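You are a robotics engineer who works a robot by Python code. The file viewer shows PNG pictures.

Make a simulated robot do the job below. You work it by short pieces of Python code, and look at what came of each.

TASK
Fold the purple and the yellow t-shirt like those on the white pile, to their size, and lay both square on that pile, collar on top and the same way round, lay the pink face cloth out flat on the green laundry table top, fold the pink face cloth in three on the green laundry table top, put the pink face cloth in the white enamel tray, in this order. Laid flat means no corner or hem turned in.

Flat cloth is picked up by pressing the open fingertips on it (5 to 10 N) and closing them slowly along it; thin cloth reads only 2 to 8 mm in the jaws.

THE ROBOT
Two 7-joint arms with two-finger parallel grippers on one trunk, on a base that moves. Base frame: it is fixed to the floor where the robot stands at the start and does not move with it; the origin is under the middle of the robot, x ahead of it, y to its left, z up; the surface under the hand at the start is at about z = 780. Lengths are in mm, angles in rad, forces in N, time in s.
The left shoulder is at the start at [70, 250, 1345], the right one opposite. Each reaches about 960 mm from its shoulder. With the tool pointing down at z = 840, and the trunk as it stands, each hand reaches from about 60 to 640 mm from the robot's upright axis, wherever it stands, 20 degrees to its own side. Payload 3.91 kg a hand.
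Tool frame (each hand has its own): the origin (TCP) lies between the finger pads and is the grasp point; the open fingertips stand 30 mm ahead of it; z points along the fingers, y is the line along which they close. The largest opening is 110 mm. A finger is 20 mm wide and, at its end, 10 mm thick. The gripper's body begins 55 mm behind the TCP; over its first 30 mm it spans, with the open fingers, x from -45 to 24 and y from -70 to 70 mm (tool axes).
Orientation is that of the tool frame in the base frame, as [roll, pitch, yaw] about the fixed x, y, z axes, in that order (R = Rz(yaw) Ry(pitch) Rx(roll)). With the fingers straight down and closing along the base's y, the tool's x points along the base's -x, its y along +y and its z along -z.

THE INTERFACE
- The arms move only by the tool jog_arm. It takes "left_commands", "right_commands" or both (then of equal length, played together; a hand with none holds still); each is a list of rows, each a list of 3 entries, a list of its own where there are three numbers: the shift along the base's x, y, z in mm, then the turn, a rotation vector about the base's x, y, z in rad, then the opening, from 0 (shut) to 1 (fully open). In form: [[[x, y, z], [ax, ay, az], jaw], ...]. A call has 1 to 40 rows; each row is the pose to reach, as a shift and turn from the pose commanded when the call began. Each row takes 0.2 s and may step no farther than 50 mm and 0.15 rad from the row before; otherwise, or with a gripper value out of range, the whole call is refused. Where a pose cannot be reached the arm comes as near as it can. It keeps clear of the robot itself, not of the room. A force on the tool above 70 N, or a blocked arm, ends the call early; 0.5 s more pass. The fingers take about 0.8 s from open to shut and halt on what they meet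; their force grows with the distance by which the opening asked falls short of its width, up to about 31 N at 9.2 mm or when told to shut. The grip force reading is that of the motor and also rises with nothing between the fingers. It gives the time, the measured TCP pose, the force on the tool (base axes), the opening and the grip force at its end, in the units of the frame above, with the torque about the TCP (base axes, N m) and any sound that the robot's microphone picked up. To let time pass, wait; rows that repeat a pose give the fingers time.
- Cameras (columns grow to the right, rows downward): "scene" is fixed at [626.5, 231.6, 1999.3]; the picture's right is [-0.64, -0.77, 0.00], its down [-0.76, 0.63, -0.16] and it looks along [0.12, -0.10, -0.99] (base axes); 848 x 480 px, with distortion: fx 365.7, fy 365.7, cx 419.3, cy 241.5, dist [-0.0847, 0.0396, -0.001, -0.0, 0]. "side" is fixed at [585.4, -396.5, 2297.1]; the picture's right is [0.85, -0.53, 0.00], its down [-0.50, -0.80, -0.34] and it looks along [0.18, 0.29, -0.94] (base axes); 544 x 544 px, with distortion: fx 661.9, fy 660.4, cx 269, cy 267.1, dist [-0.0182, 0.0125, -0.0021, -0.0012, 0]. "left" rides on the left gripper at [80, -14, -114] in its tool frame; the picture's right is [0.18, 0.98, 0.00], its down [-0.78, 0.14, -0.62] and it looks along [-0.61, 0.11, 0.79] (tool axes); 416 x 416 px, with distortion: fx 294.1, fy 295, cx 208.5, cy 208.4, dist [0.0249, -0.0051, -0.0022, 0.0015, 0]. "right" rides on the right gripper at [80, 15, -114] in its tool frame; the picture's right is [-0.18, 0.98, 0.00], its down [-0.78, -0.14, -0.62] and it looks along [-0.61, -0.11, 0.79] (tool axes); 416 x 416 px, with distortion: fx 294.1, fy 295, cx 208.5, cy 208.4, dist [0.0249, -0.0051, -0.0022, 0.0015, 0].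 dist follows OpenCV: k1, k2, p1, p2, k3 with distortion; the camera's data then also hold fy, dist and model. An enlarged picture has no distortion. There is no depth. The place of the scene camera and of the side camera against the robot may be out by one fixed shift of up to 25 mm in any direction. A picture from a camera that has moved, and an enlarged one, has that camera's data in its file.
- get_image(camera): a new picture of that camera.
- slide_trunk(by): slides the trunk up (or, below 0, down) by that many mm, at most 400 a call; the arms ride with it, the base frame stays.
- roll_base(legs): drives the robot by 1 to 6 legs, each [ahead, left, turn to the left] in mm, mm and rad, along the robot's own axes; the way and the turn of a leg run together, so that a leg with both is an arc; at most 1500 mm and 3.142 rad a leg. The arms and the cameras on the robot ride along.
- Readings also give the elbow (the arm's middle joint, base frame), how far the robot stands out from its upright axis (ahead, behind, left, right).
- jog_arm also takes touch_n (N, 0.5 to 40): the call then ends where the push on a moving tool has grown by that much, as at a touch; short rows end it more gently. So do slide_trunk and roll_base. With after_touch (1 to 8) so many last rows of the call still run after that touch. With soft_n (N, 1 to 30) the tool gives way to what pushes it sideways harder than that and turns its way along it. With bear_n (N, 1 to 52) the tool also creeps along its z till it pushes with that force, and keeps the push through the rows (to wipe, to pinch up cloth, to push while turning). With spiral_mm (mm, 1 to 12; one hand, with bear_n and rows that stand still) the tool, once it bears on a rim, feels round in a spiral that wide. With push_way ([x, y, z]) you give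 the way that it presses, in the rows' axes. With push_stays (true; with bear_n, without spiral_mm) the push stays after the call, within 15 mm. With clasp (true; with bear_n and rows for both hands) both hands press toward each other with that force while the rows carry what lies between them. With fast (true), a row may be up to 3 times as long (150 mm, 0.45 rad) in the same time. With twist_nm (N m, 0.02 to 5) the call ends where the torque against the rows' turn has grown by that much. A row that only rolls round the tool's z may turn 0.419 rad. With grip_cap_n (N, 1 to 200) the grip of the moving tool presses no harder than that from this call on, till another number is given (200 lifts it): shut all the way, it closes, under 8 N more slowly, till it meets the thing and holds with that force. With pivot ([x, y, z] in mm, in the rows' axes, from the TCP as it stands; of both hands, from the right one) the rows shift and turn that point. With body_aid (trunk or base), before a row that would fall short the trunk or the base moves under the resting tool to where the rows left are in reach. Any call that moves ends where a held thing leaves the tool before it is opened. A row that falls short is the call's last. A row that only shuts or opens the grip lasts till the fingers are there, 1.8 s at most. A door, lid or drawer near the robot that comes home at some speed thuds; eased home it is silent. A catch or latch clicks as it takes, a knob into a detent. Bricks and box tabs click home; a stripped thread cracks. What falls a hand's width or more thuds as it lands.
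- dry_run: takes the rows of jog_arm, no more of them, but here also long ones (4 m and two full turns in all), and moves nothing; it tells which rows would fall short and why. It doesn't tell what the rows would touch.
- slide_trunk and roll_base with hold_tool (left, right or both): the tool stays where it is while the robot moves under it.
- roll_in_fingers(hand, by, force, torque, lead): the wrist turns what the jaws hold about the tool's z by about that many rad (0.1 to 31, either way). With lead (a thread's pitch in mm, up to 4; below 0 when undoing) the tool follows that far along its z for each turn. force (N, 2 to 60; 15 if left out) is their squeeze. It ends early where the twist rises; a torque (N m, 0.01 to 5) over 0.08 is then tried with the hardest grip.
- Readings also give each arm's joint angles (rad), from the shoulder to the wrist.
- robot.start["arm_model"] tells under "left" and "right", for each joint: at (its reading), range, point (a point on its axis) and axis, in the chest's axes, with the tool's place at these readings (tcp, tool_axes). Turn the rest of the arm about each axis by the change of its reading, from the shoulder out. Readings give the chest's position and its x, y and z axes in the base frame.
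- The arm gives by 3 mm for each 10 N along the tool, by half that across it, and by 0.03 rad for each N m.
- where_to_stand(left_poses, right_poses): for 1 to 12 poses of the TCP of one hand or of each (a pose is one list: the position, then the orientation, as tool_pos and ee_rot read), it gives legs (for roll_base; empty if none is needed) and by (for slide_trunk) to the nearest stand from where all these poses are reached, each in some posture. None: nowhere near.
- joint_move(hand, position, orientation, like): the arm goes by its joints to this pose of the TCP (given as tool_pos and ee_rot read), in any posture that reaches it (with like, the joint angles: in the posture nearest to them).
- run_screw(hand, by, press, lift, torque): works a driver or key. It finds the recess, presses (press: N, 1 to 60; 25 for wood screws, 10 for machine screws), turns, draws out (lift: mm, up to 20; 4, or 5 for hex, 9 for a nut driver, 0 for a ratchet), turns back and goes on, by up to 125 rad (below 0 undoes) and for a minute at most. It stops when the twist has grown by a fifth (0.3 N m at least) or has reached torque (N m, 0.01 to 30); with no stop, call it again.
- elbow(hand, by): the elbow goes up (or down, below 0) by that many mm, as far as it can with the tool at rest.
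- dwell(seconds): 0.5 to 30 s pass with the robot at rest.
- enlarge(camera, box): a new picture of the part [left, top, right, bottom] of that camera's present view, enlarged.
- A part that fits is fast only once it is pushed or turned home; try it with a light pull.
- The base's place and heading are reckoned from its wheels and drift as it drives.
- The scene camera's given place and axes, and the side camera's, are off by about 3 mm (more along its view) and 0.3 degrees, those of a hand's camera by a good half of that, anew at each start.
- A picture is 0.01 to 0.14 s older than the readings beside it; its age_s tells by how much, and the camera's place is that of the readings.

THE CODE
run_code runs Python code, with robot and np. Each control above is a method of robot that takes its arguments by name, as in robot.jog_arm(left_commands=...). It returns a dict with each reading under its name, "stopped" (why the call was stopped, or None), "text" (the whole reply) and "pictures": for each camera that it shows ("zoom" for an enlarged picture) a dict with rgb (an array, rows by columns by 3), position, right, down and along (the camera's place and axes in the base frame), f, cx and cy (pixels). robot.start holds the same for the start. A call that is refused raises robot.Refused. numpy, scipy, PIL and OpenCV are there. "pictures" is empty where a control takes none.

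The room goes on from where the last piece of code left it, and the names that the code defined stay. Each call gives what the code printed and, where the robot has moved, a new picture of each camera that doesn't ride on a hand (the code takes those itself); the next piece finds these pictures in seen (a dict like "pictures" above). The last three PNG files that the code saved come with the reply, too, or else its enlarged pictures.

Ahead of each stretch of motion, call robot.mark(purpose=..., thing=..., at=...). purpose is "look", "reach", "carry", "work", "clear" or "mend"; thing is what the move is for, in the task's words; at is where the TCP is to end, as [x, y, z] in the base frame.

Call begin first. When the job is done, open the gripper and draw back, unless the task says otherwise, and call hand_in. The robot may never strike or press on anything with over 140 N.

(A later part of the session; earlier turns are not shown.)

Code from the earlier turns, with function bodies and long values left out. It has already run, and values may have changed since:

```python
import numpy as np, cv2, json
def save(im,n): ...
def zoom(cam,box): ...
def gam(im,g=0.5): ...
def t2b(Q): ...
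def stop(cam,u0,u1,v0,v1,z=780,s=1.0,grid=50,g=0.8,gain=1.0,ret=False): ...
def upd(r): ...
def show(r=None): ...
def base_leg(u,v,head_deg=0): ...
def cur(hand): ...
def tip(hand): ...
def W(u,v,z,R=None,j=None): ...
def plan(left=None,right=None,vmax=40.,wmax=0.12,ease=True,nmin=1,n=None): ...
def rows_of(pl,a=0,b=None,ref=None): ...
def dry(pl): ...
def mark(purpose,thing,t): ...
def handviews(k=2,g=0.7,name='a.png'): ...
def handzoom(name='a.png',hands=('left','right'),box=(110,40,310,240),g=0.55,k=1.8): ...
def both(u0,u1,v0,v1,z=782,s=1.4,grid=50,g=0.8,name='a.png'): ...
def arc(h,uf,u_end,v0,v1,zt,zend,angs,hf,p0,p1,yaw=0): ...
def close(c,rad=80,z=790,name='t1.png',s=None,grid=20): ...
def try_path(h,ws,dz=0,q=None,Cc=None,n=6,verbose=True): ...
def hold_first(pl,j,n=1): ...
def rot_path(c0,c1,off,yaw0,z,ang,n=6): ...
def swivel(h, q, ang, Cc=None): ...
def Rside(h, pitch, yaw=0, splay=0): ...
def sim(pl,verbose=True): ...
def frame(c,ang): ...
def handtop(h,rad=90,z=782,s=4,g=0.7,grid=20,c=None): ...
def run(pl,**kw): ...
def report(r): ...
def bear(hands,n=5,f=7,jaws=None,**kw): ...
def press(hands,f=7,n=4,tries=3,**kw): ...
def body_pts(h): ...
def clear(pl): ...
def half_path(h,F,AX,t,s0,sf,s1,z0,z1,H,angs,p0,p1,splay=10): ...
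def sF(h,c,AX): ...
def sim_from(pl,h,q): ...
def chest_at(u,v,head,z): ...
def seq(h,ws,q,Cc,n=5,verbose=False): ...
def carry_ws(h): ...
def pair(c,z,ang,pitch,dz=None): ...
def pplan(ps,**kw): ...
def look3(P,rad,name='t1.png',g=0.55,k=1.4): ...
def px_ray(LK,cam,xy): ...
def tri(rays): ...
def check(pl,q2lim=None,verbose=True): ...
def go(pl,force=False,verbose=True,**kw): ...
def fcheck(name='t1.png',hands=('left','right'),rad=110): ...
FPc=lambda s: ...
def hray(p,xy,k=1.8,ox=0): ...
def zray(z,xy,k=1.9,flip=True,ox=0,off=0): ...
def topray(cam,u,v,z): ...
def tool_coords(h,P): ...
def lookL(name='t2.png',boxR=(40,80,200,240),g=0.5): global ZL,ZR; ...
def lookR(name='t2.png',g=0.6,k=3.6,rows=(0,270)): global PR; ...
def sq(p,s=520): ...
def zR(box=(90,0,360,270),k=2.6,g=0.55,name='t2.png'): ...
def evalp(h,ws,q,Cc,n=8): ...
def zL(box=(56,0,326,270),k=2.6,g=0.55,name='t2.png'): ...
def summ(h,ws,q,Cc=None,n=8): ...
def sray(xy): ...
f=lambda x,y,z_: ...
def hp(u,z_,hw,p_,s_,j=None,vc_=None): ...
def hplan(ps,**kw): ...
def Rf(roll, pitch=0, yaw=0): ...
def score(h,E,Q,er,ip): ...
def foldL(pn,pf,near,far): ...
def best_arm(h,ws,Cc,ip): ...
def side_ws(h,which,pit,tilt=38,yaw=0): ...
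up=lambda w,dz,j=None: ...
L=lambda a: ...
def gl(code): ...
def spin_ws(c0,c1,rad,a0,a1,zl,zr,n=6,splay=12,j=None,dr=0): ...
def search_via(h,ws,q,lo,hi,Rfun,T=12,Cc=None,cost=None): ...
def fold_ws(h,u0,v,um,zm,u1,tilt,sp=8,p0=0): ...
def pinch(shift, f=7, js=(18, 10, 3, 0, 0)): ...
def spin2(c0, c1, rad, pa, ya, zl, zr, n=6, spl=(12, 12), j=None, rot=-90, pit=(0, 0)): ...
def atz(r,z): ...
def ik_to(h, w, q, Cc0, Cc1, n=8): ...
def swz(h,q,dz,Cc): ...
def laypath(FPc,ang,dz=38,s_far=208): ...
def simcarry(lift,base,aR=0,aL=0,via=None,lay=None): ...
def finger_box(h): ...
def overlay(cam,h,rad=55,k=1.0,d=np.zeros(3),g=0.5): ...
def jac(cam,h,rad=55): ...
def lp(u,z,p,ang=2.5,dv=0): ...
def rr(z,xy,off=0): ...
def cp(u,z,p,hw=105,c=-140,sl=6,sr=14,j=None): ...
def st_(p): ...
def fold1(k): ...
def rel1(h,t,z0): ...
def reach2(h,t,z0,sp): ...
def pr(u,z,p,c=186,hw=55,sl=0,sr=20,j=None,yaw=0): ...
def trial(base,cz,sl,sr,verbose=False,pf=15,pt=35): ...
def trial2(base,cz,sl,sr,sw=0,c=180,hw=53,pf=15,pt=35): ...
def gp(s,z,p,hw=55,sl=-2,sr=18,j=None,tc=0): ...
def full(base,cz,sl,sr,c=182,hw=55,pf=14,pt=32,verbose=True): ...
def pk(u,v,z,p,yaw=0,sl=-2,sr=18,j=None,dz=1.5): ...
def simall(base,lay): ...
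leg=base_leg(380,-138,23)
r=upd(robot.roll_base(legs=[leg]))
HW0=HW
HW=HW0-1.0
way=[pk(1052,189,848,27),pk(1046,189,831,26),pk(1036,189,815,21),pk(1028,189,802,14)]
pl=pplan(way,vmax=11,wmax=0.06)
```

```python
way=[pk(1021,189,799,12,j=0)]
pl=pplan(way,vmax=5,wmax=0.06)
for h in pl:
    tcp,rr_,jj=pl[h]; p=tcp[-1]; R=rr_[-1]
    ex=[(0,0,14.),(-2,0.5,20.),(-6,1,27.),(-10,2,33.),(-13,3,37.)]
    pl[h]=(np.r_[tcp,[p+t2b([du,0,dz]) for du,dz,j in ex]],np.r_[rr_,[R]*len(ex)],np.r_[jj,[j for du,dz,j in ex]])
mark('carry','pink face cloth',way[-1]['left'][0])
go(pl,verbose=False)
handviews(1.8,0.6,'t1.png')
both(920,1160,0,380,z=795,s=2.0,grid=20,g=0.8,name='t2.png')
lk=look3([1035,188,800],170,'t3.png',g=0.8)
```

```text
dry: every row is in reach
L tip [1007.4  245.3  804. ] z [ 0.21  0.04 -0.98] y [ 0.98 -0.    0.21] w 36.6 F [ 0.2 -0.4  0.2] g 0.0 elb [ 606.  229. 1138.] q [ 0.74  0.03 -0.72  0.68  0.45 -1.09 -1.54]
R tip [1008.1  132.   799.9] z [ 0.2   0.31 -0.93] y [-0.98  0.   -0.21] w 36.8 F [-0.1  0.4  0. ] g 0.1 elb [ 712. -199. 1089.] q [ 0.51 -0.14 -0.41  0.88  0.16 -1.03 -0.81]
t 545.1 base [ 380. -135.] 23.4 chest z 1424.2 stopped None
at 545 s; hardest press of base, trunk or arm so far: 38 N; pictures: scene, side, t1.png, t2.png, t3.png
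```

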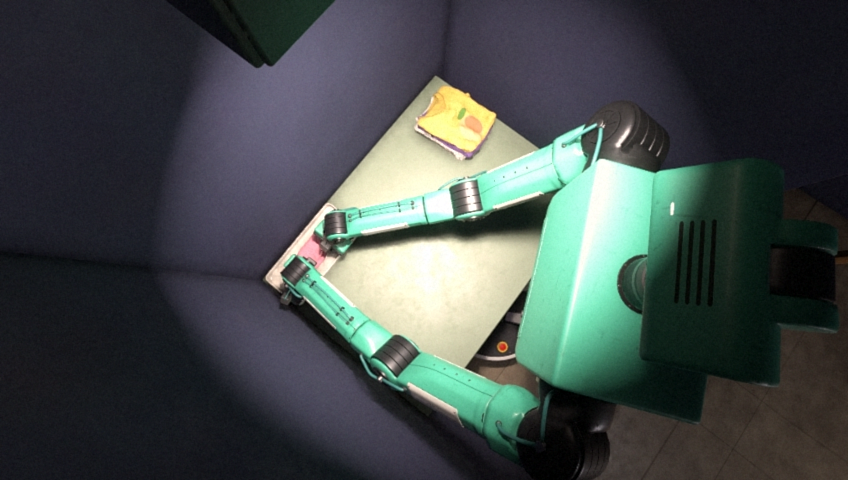

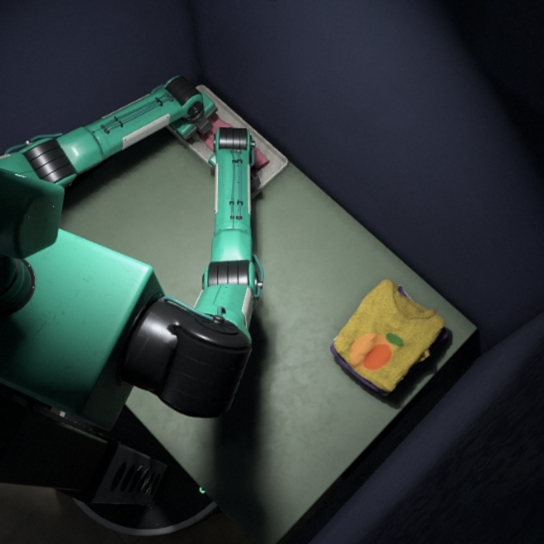

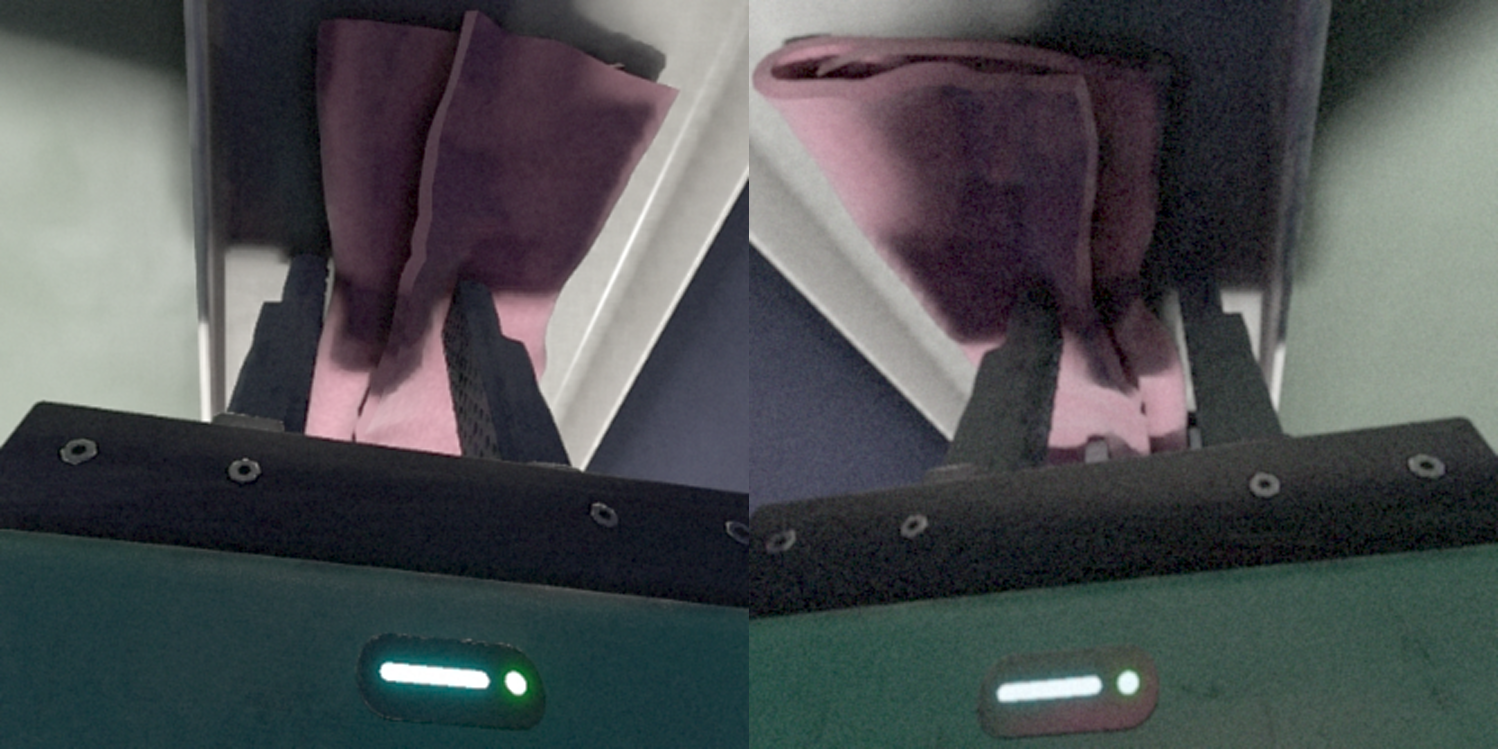

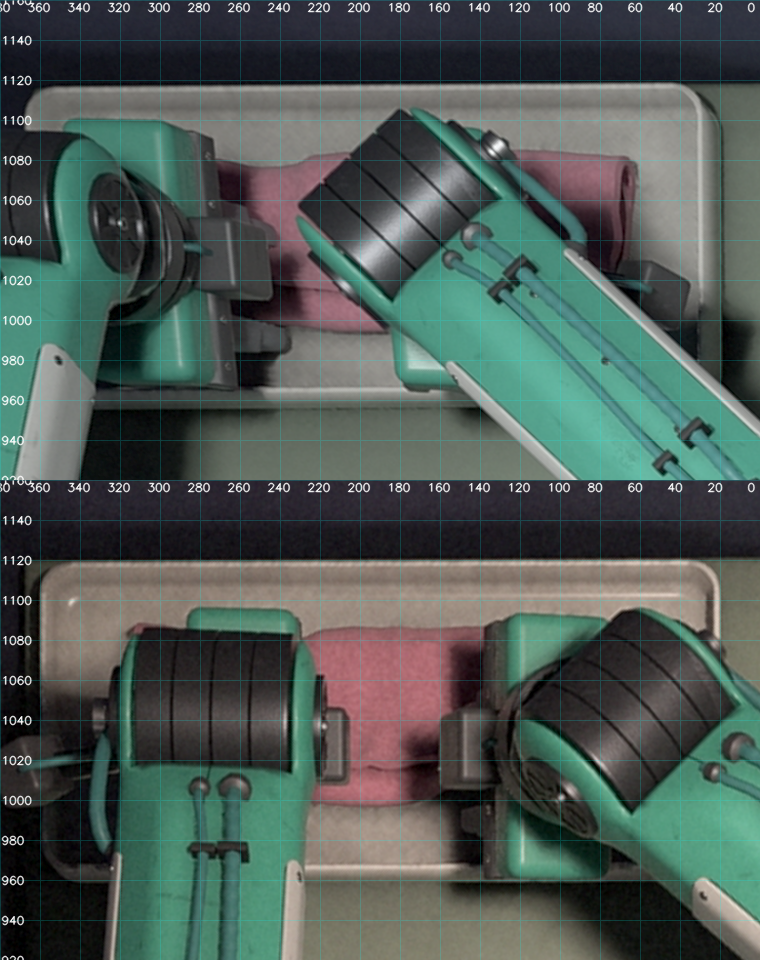

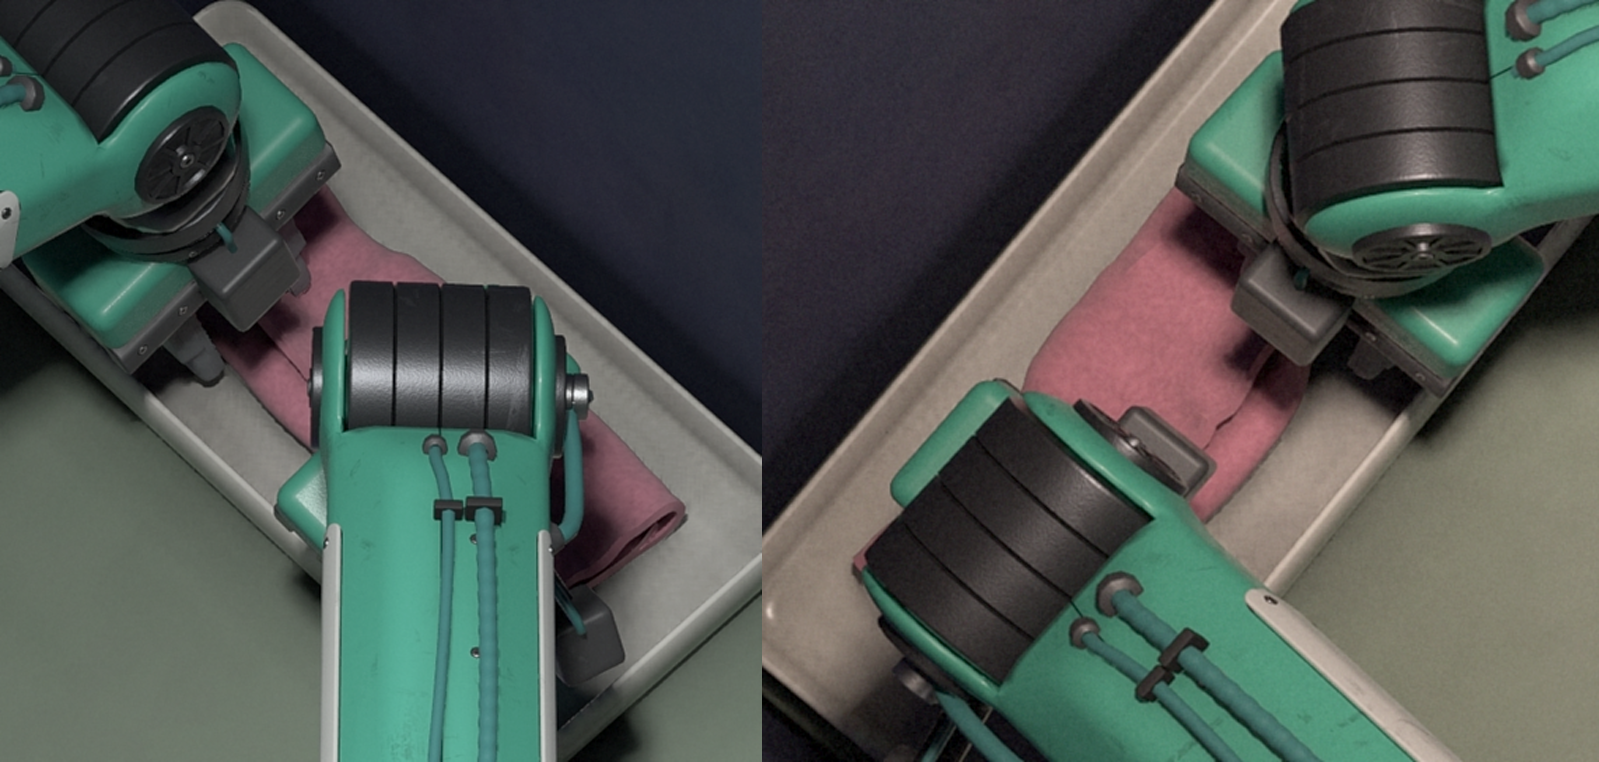

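```python
def pk2(u,v,z,p,yaw,hw,j,sl=-2,sr=18):
    Fx=frame((u,v),yaw)
    return dict(left=W(*Fx(0,hw),z+1.5,Rside('left',p,yaw,sl),j),right=W(*Fx(0,-hw),z-1.5,Rside('right',p,yaw,sr),j))
way=[pk2(1006,189,835,13,0,HW,37),pk2(975,175,885,16,3,60,60),pk2(830,70,930,18,14,75,100,2,14)]
pl=pplan(way,vmax=34,wmax=0.08)
mark('clear','pink face cloth',way[-1]['left'][0])
go(pl,verbose=True)
both(920,1160,0,380,z=795,s=2.0,grid=20,g=0.9,name='t2.png')
lk=look3([1035,188,795],170,'t3.png',g=0.9)
handviews(1.8,0.8,'t1.png')
```

```text
sim left n 11 err [0.03 0.  ] elbow v 235.0 276.0 z 1054.0 wrist u< 957.0 v 133.0 237.0 q2min 0.05 q4min 0.74 |q6| 1.12 1.59 qend [ 0.24  0.31 -0.7   1.9   0.25 -1.59 -0.97]
 sim right n 11 err [0.02 0.  ] elbow v -365.0 -201.0 z 1028.0 wrist u< 959.0 v -71.0 64.0 q2min -0.14 q4min 0.93 |q6| 1.06 1.52 qend [ 0.04  0.13 -0.53  1.94  0.12 -1.52 -0.88]
  arms min axis distance 142.0
  body left zmin 882.0 u< 1058.0 v 77.0 337.0 []
  body right zmin 869.0 u< 1060.0 v -148.0 149.0 []
 dry: every row is in reach
L tip [812.7 143.  931.7] z [ 0.31  0.04 -0.95] y [0.92 0.23 0.31] w 101.0 F [-0.1 -0.7  0.2] g 0.1 elb [ 403.  253. 1051.] q [ 0.23  0.29 -0.68  1.89  0.24 -1.58 -1.  ]
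R tip [847.9  -2.4 928.9] z [ 0.23  0.31 -0.92] y [-0.92 -0.23 -0.31] w 100.3 F [-0.   0.7  0.1] g 0.0 elb [ 591. -362. 1027.] q [ 0.04  0.12 -0.52  1.94  0.12 -1.52 -0.89]
t 548.6 base [ 380. -135.] 23.4 chest z 1424.0 stopped None
at 549 s; hardest press of base, trunk or arm so far: 38 N; pictures: scene, side, t2.png, t3.png, t1.png
```

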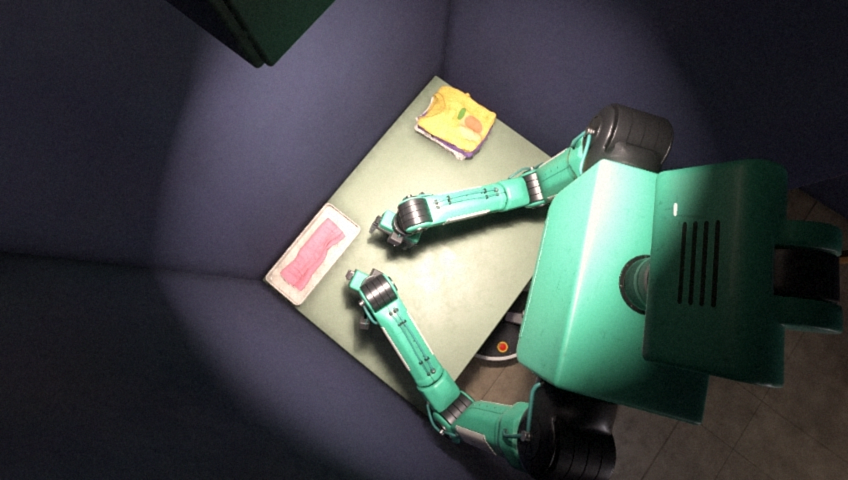

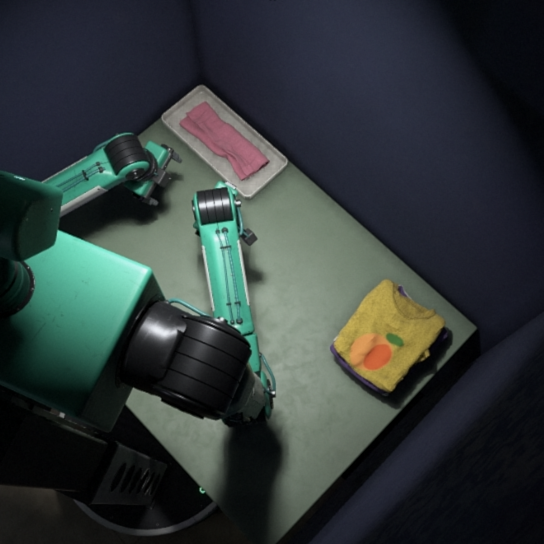

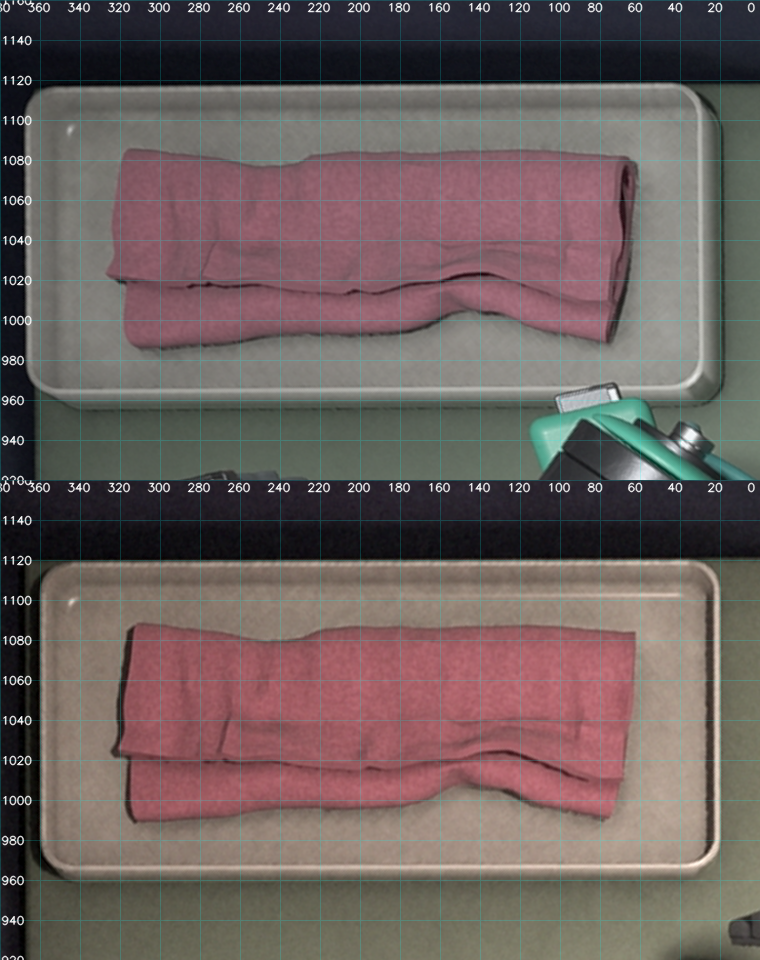

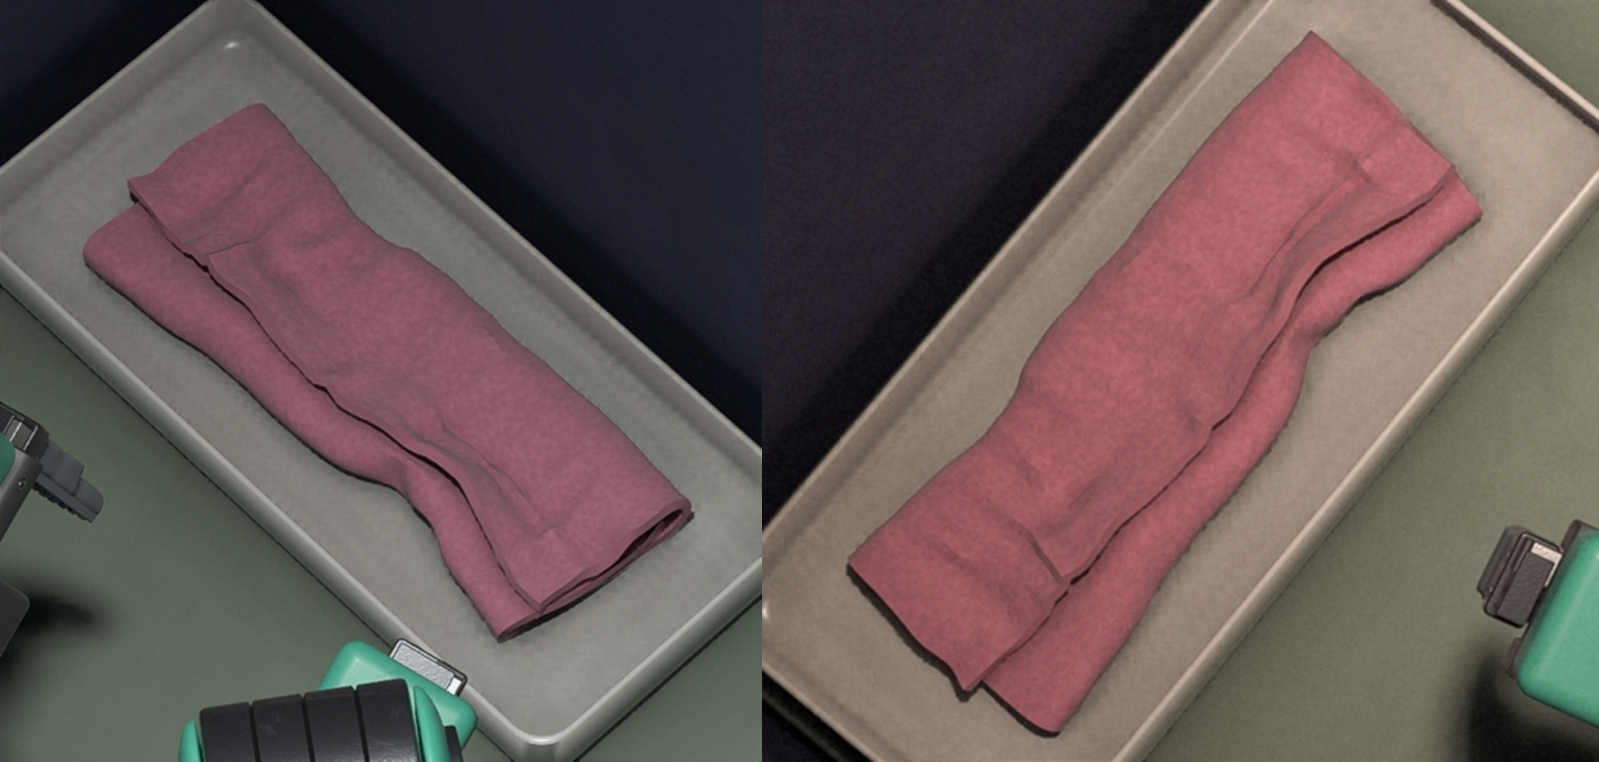

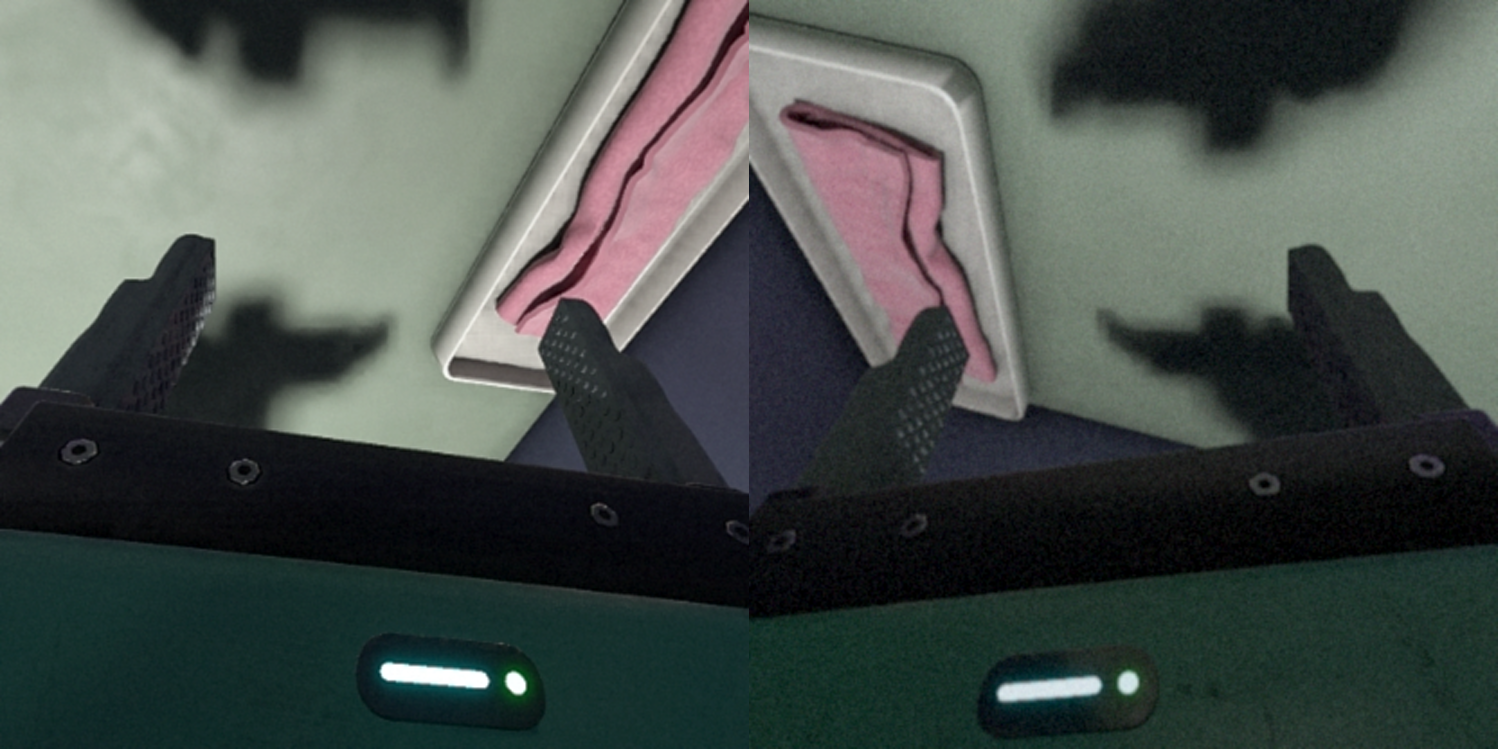

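```python
A=stop('side',970,1100,190,340,800,5.0,10,0.8); B=stop('scene',970,1100,190,340,800,5.0,10,0.8)
save(np.hstack([A,B]),'t1.png')
A=stop('side',970,1100,50,200,800,5.0,10,0.8); B=stop('scene',970,1100,50,200,800,5.0,10,0.8)
save(np.hstack([A,B]),'t2.png')
zl=zoom('left',[250,0,416,200]); zr=zoom('right',[0,30,170,235])
save(np.hstack([cv2.resize(gam(z['rgb'],0.8),(int(900*z['rgb'].shape[1]/z['rgb'].shape[0]),900),interpolation=cv2.INTER_CUBIC) for z in (zl,zr)]),'t3.png')
```

```text
at 549 s; hardest press of base, trunk or arm so far: 38 N; pictures: t1.png, t2.png, t3.png
```

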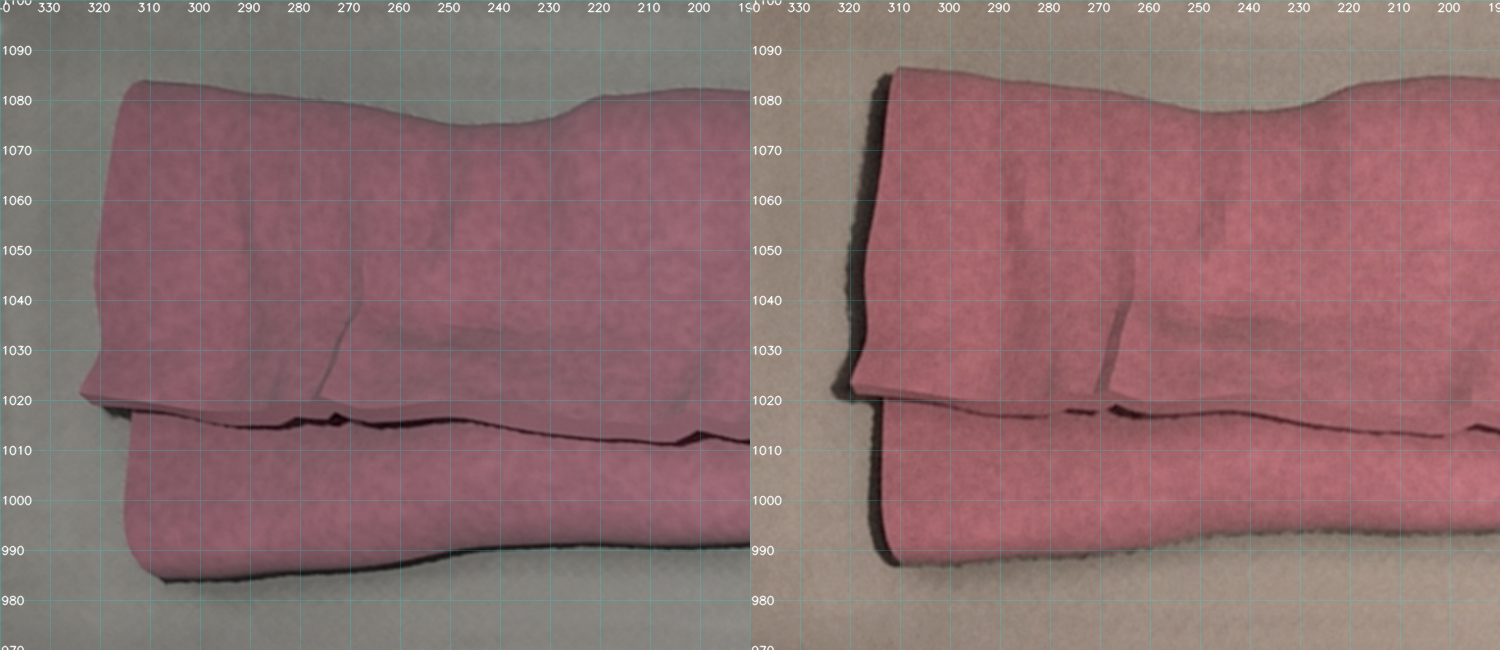

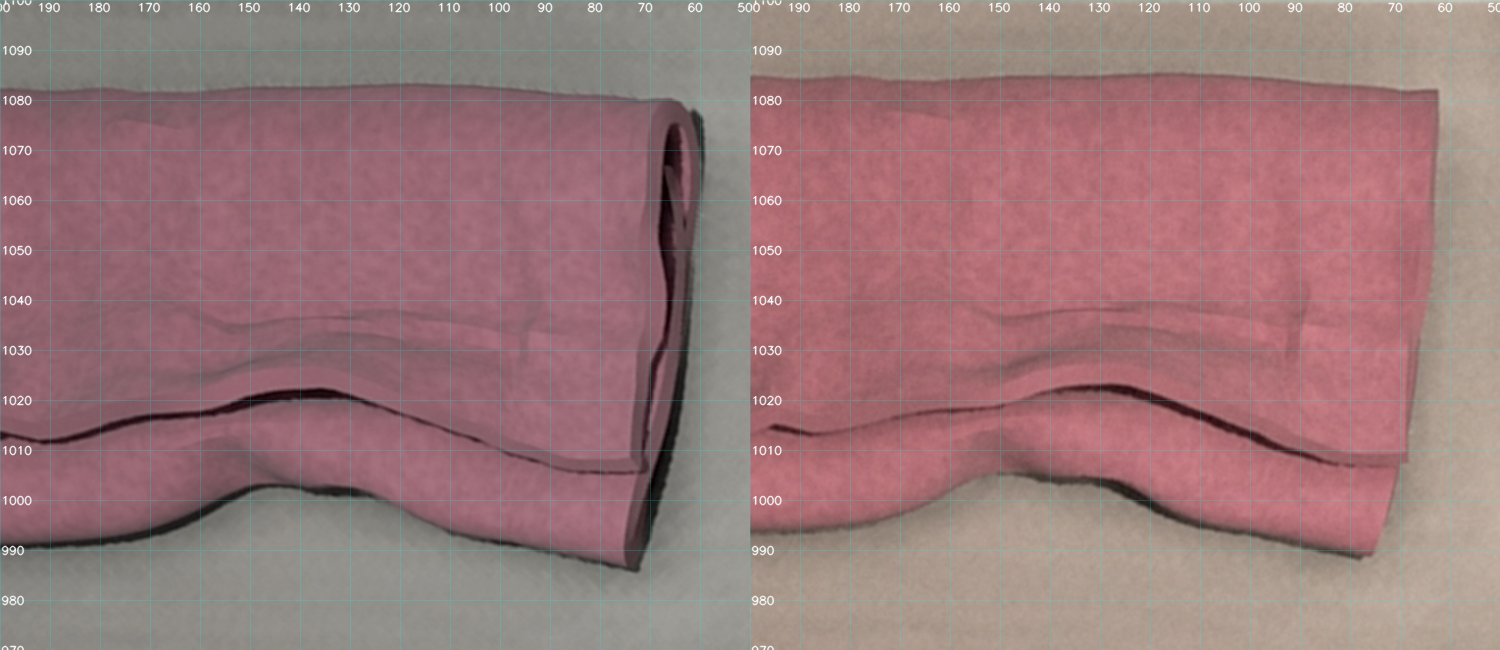

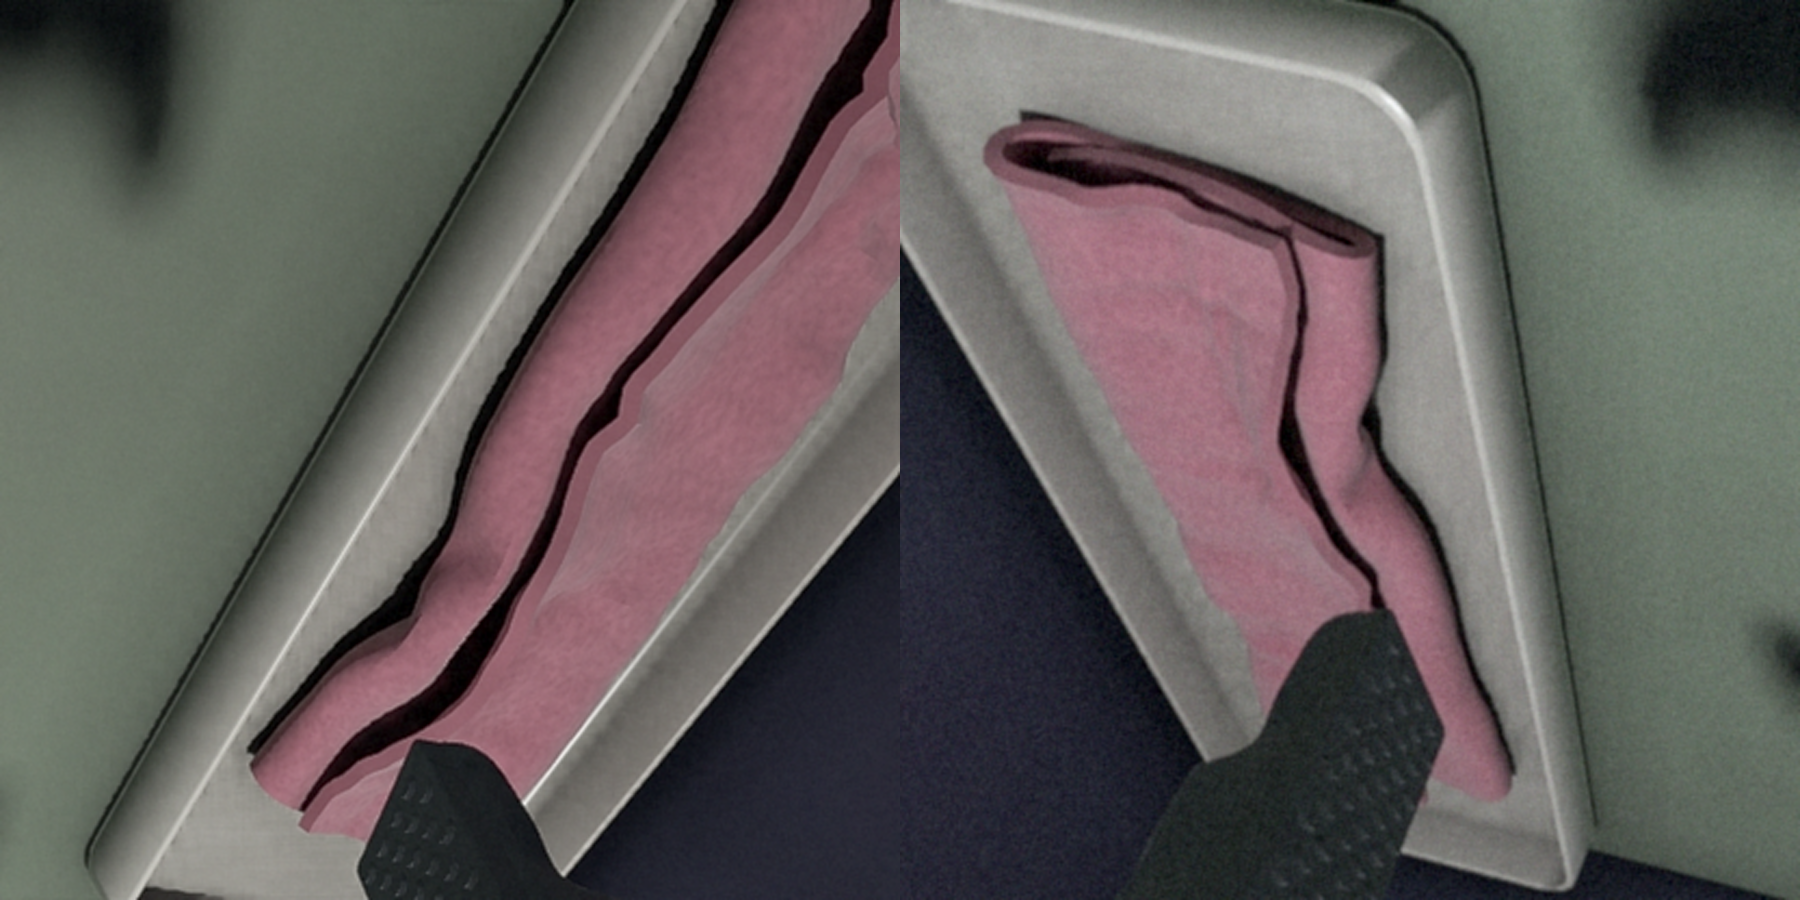

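```python
l=[W(930,215,890,Rside('left',20,6,-5),50),W(1005,278,850,Rside('left',22,0,-10),26),W(1017,287,826,Rside('left',22,0,-11),22)]
r=[W(940,70,890,Rside('right',16,6,16),50),W(1008,130,850,Rside('right',12,0,16),10),W(1017,136,824,Rside('right',10,0,14),2)]
pl=plan(left=l,right=r,vmax=32,wmax=0.08)
mark('mend','pink face cloth',l[-1][0])
go(pl,verbose=True)
save(np.hstack([handtop(h,60,800,6,0.6,10) for h in ('left','right')]),'t2.png')
handviews(1.8,0.6,'t1.png')
save(np.hstack([overlay('side','left'),overlay('scene','right')]),'t3.png')
```

```text
sim left n 11 err [0.01 0.  ] elbow v 250.0 266.0 z 1053.0 wrist u< 932.0 v 137.0 243.0 q2min 0.11 q4min 0.85 |q6| 1.0 1.57 qend [ 0.67  0.11 -0.73  0.85  0.27 -1.   -1.39]
 sim right n 11 err [0.02 0.  ] elbow v -356.0 -182.0 z 1028.0 wrist u< 976.0 v -67.0 81.0 q2min -0.17 q4min 0.84 |q6| 1.14 1.51 qend [ 0.58 -0.17 -0.39  0.84  0.13 -1.14 -0.79]
  arms min axis distance 156.0
  body left zmin 869.0 u< 1054.0 v 82.0 357.0 []
  body right zmin 887.0 u< 1073.0 v -142.0 159.0 []
 dry: every row is in reach
L tip [1018.   286.6  825.4] z [ 0.37  0.19 -0.91] y [0.93 0.   0.37] w 23.0 F [-0.1 -0.7  0.3] g 0.0 elb [ 575.  252. 1123.] q [ 0.68  0.12 -0.75  0.86  0.28 -1.   -1.38]
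R tip [1017.   136.2  823.4] z [ 0.17  0.25 -0.95] y [-0.98  0.   -0.17] w 0.0 F [-0.2  1.2  0.3] g 24.2 elb [ 725. -184. 1103.] q [ 0.57 -0.17 -0.4   0.86  0.13 -1.14 -0.78]
t 551.3 base [ 380. -135.] 23.4 chest z 1424.1 stopped None
at 551 s; hardest press of base, trunk or arm so far: 38 N; pictures: scene, side, t2.png, t1.png, t3.png
```

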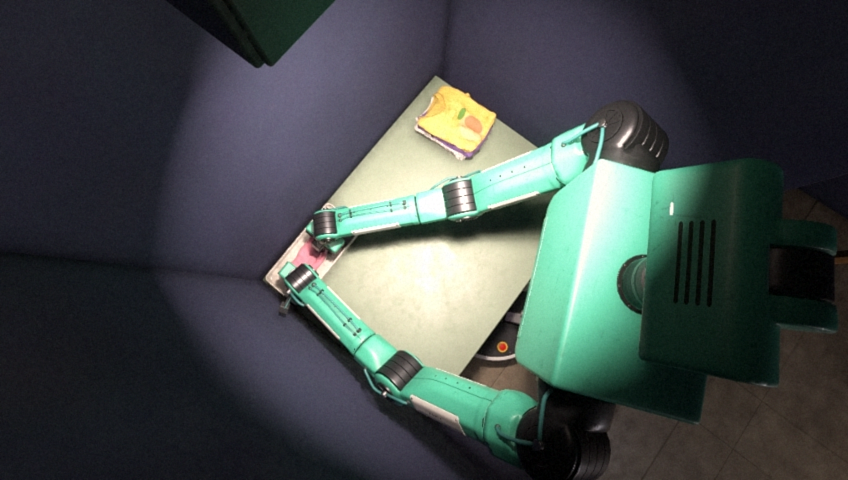

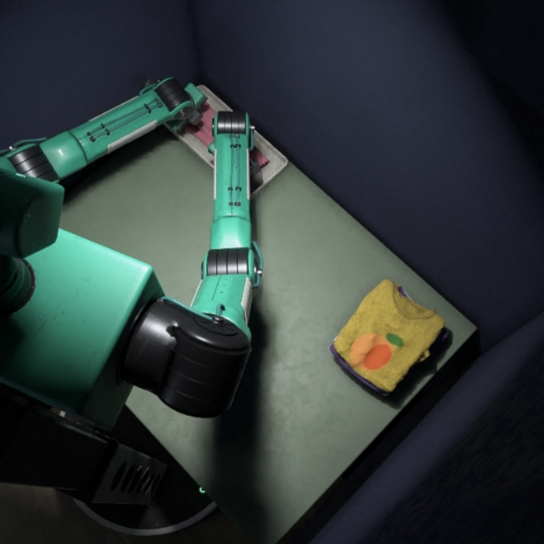

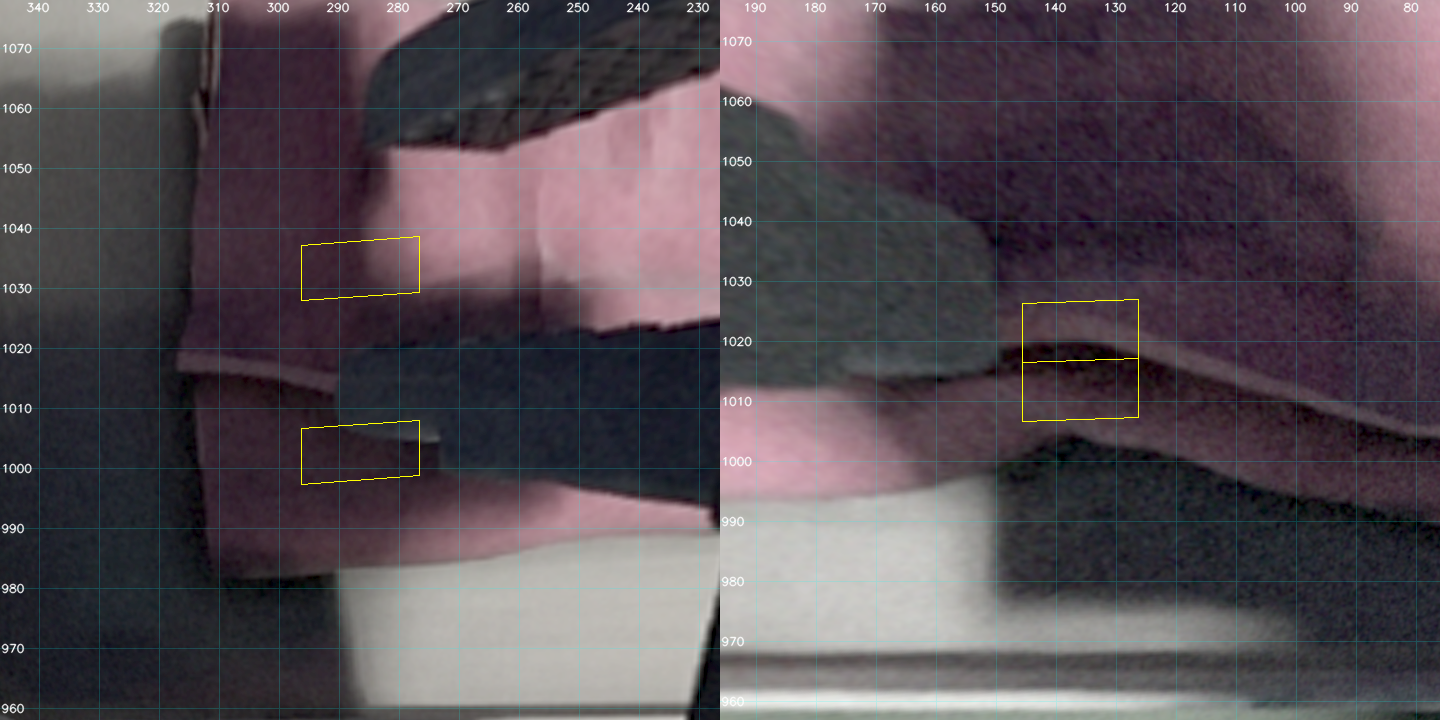

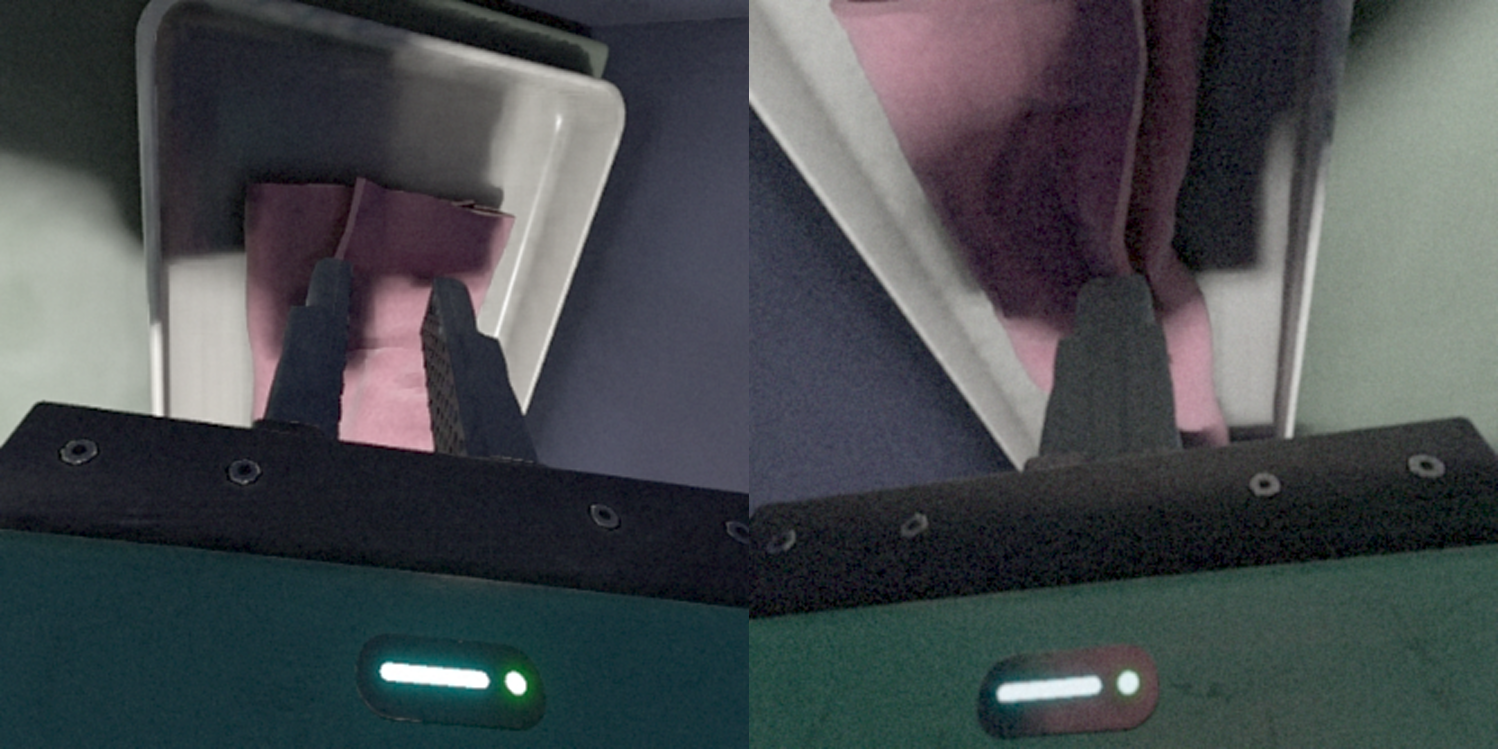

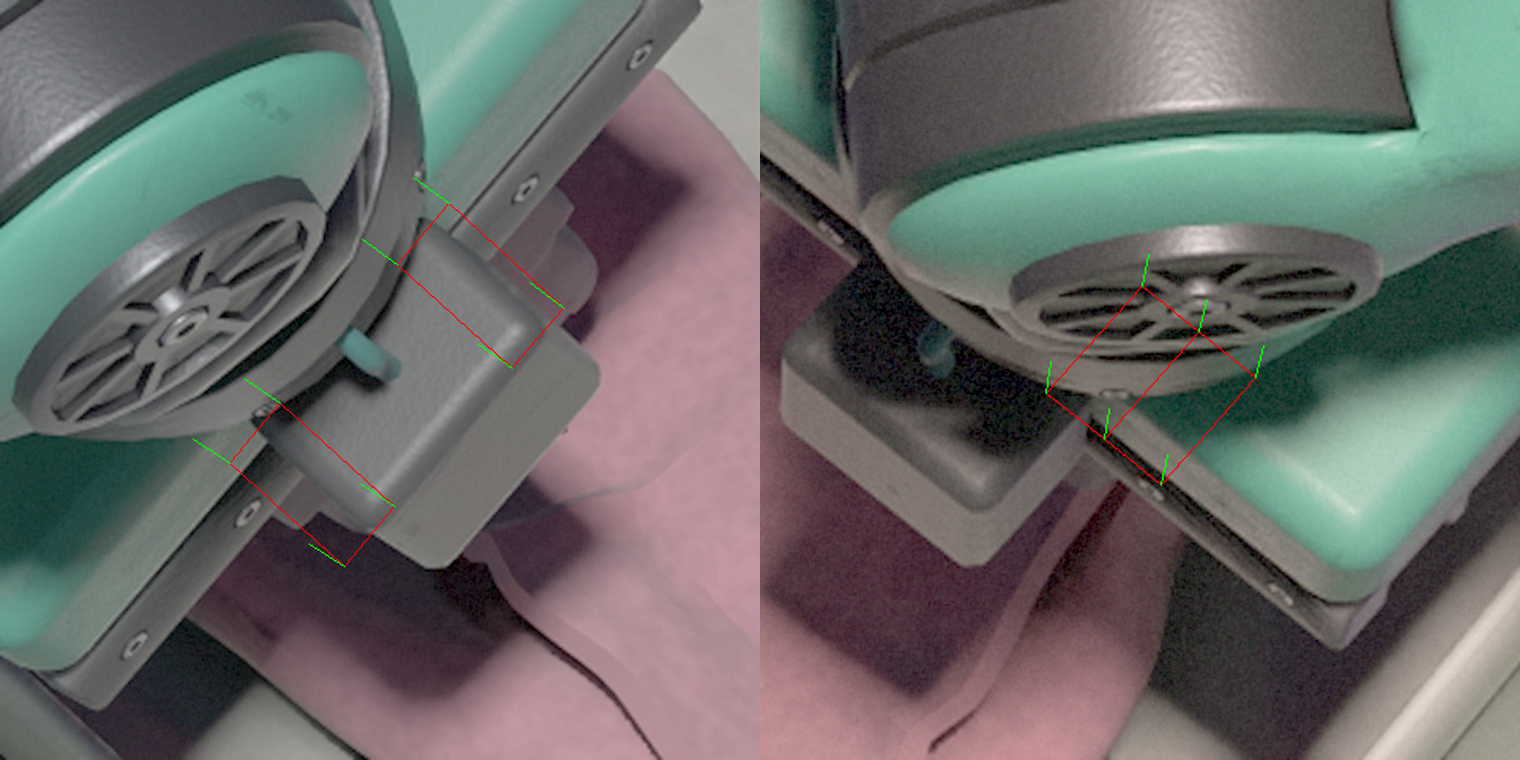

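```python
l=[W(1013,276,819,Rside('left',26,0,-9),22),W(1013,273,809,Rside('left',28,0,-8),22)]
r=[W(1017,136,810,Rside('right',10,0,13),0),W(1012,136,797,Rside('right',10,0,12),0)]
pl=plan(left=l,right=r,vmax=7,wmax=0.05)
mark('mend','pink face cloth',l[-1][0])
go(pl,verbose=True)
zl=zoom('left',[110,40,310,240]); zr=zoom('right',[106,40,306,240])
save(np.hstack([cv2.resize(gam(z['rgb'],0.5),(780,780),interpolation=cv2.INTER_CUBIC) for z in (zl,zr)]),'t2.png')
lk=look3([1025,205,800],120,'t3.png',g=0.7)
```

```text
sim left n 5 err [0. 0.] elbow v 254.0 255.0 z 1106.0 wrist u< 928.0 v 240.0 241.0 q2min 0.13 q4min 0.88 |q6| 0.87 0.99 qend [ 0.61  0.15 -0.74  0.91  0.28 -0.87 -1.37]
 sim right n 5 err [0.02 0.  ] elbow v -182.0 -173.0 z 1104.0 wrist u< 977.0 v 81.0 88.0 q2min -0.19 q4min 0.74 |q6| 1.08 1.13 qend [ 0.59 -0.19 -0.41  0.74  0.1  -1.08 -0.77]
  arms min axis distance 148.0
  body left zmin 845.0 u< 1051.0 v 179.0 354.0 []
  body right zmin 862.0 u< 1072.0 v 4.0 162.0 []
 dry: every row is in reach
L tip [1012.2  273.5  808.9] z [ 0.46  0.14 -0.88] y [0.89 0.   0.46] w 23.0 F [ 0.1 -0.4  0.3] g 0.1 elb [ 552.  252. 1107.] q [ 0.61  0.14 -0.74  0.91  0.28 -0.88 -1.36]
R tip [1012.1  135.8  797.5] z [ 0.17  0.21 -0.96] y [-0.99 -0.   -0.17] w 0.0 F [0.2 0.8 0.5] g 23.8 elb [ 729. -173. 1111.] q [ 0.6  -0.19 -0.41  0.74  0.1  -1.08 -0.77]
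t 552.9 base [ 380. -135.] 23.4 chest z 1424.1 stopped None
at 553 s; hardest press of base, trunk or arm so far: 38 N; pictures: scene, side, t2.png, t3.png
```

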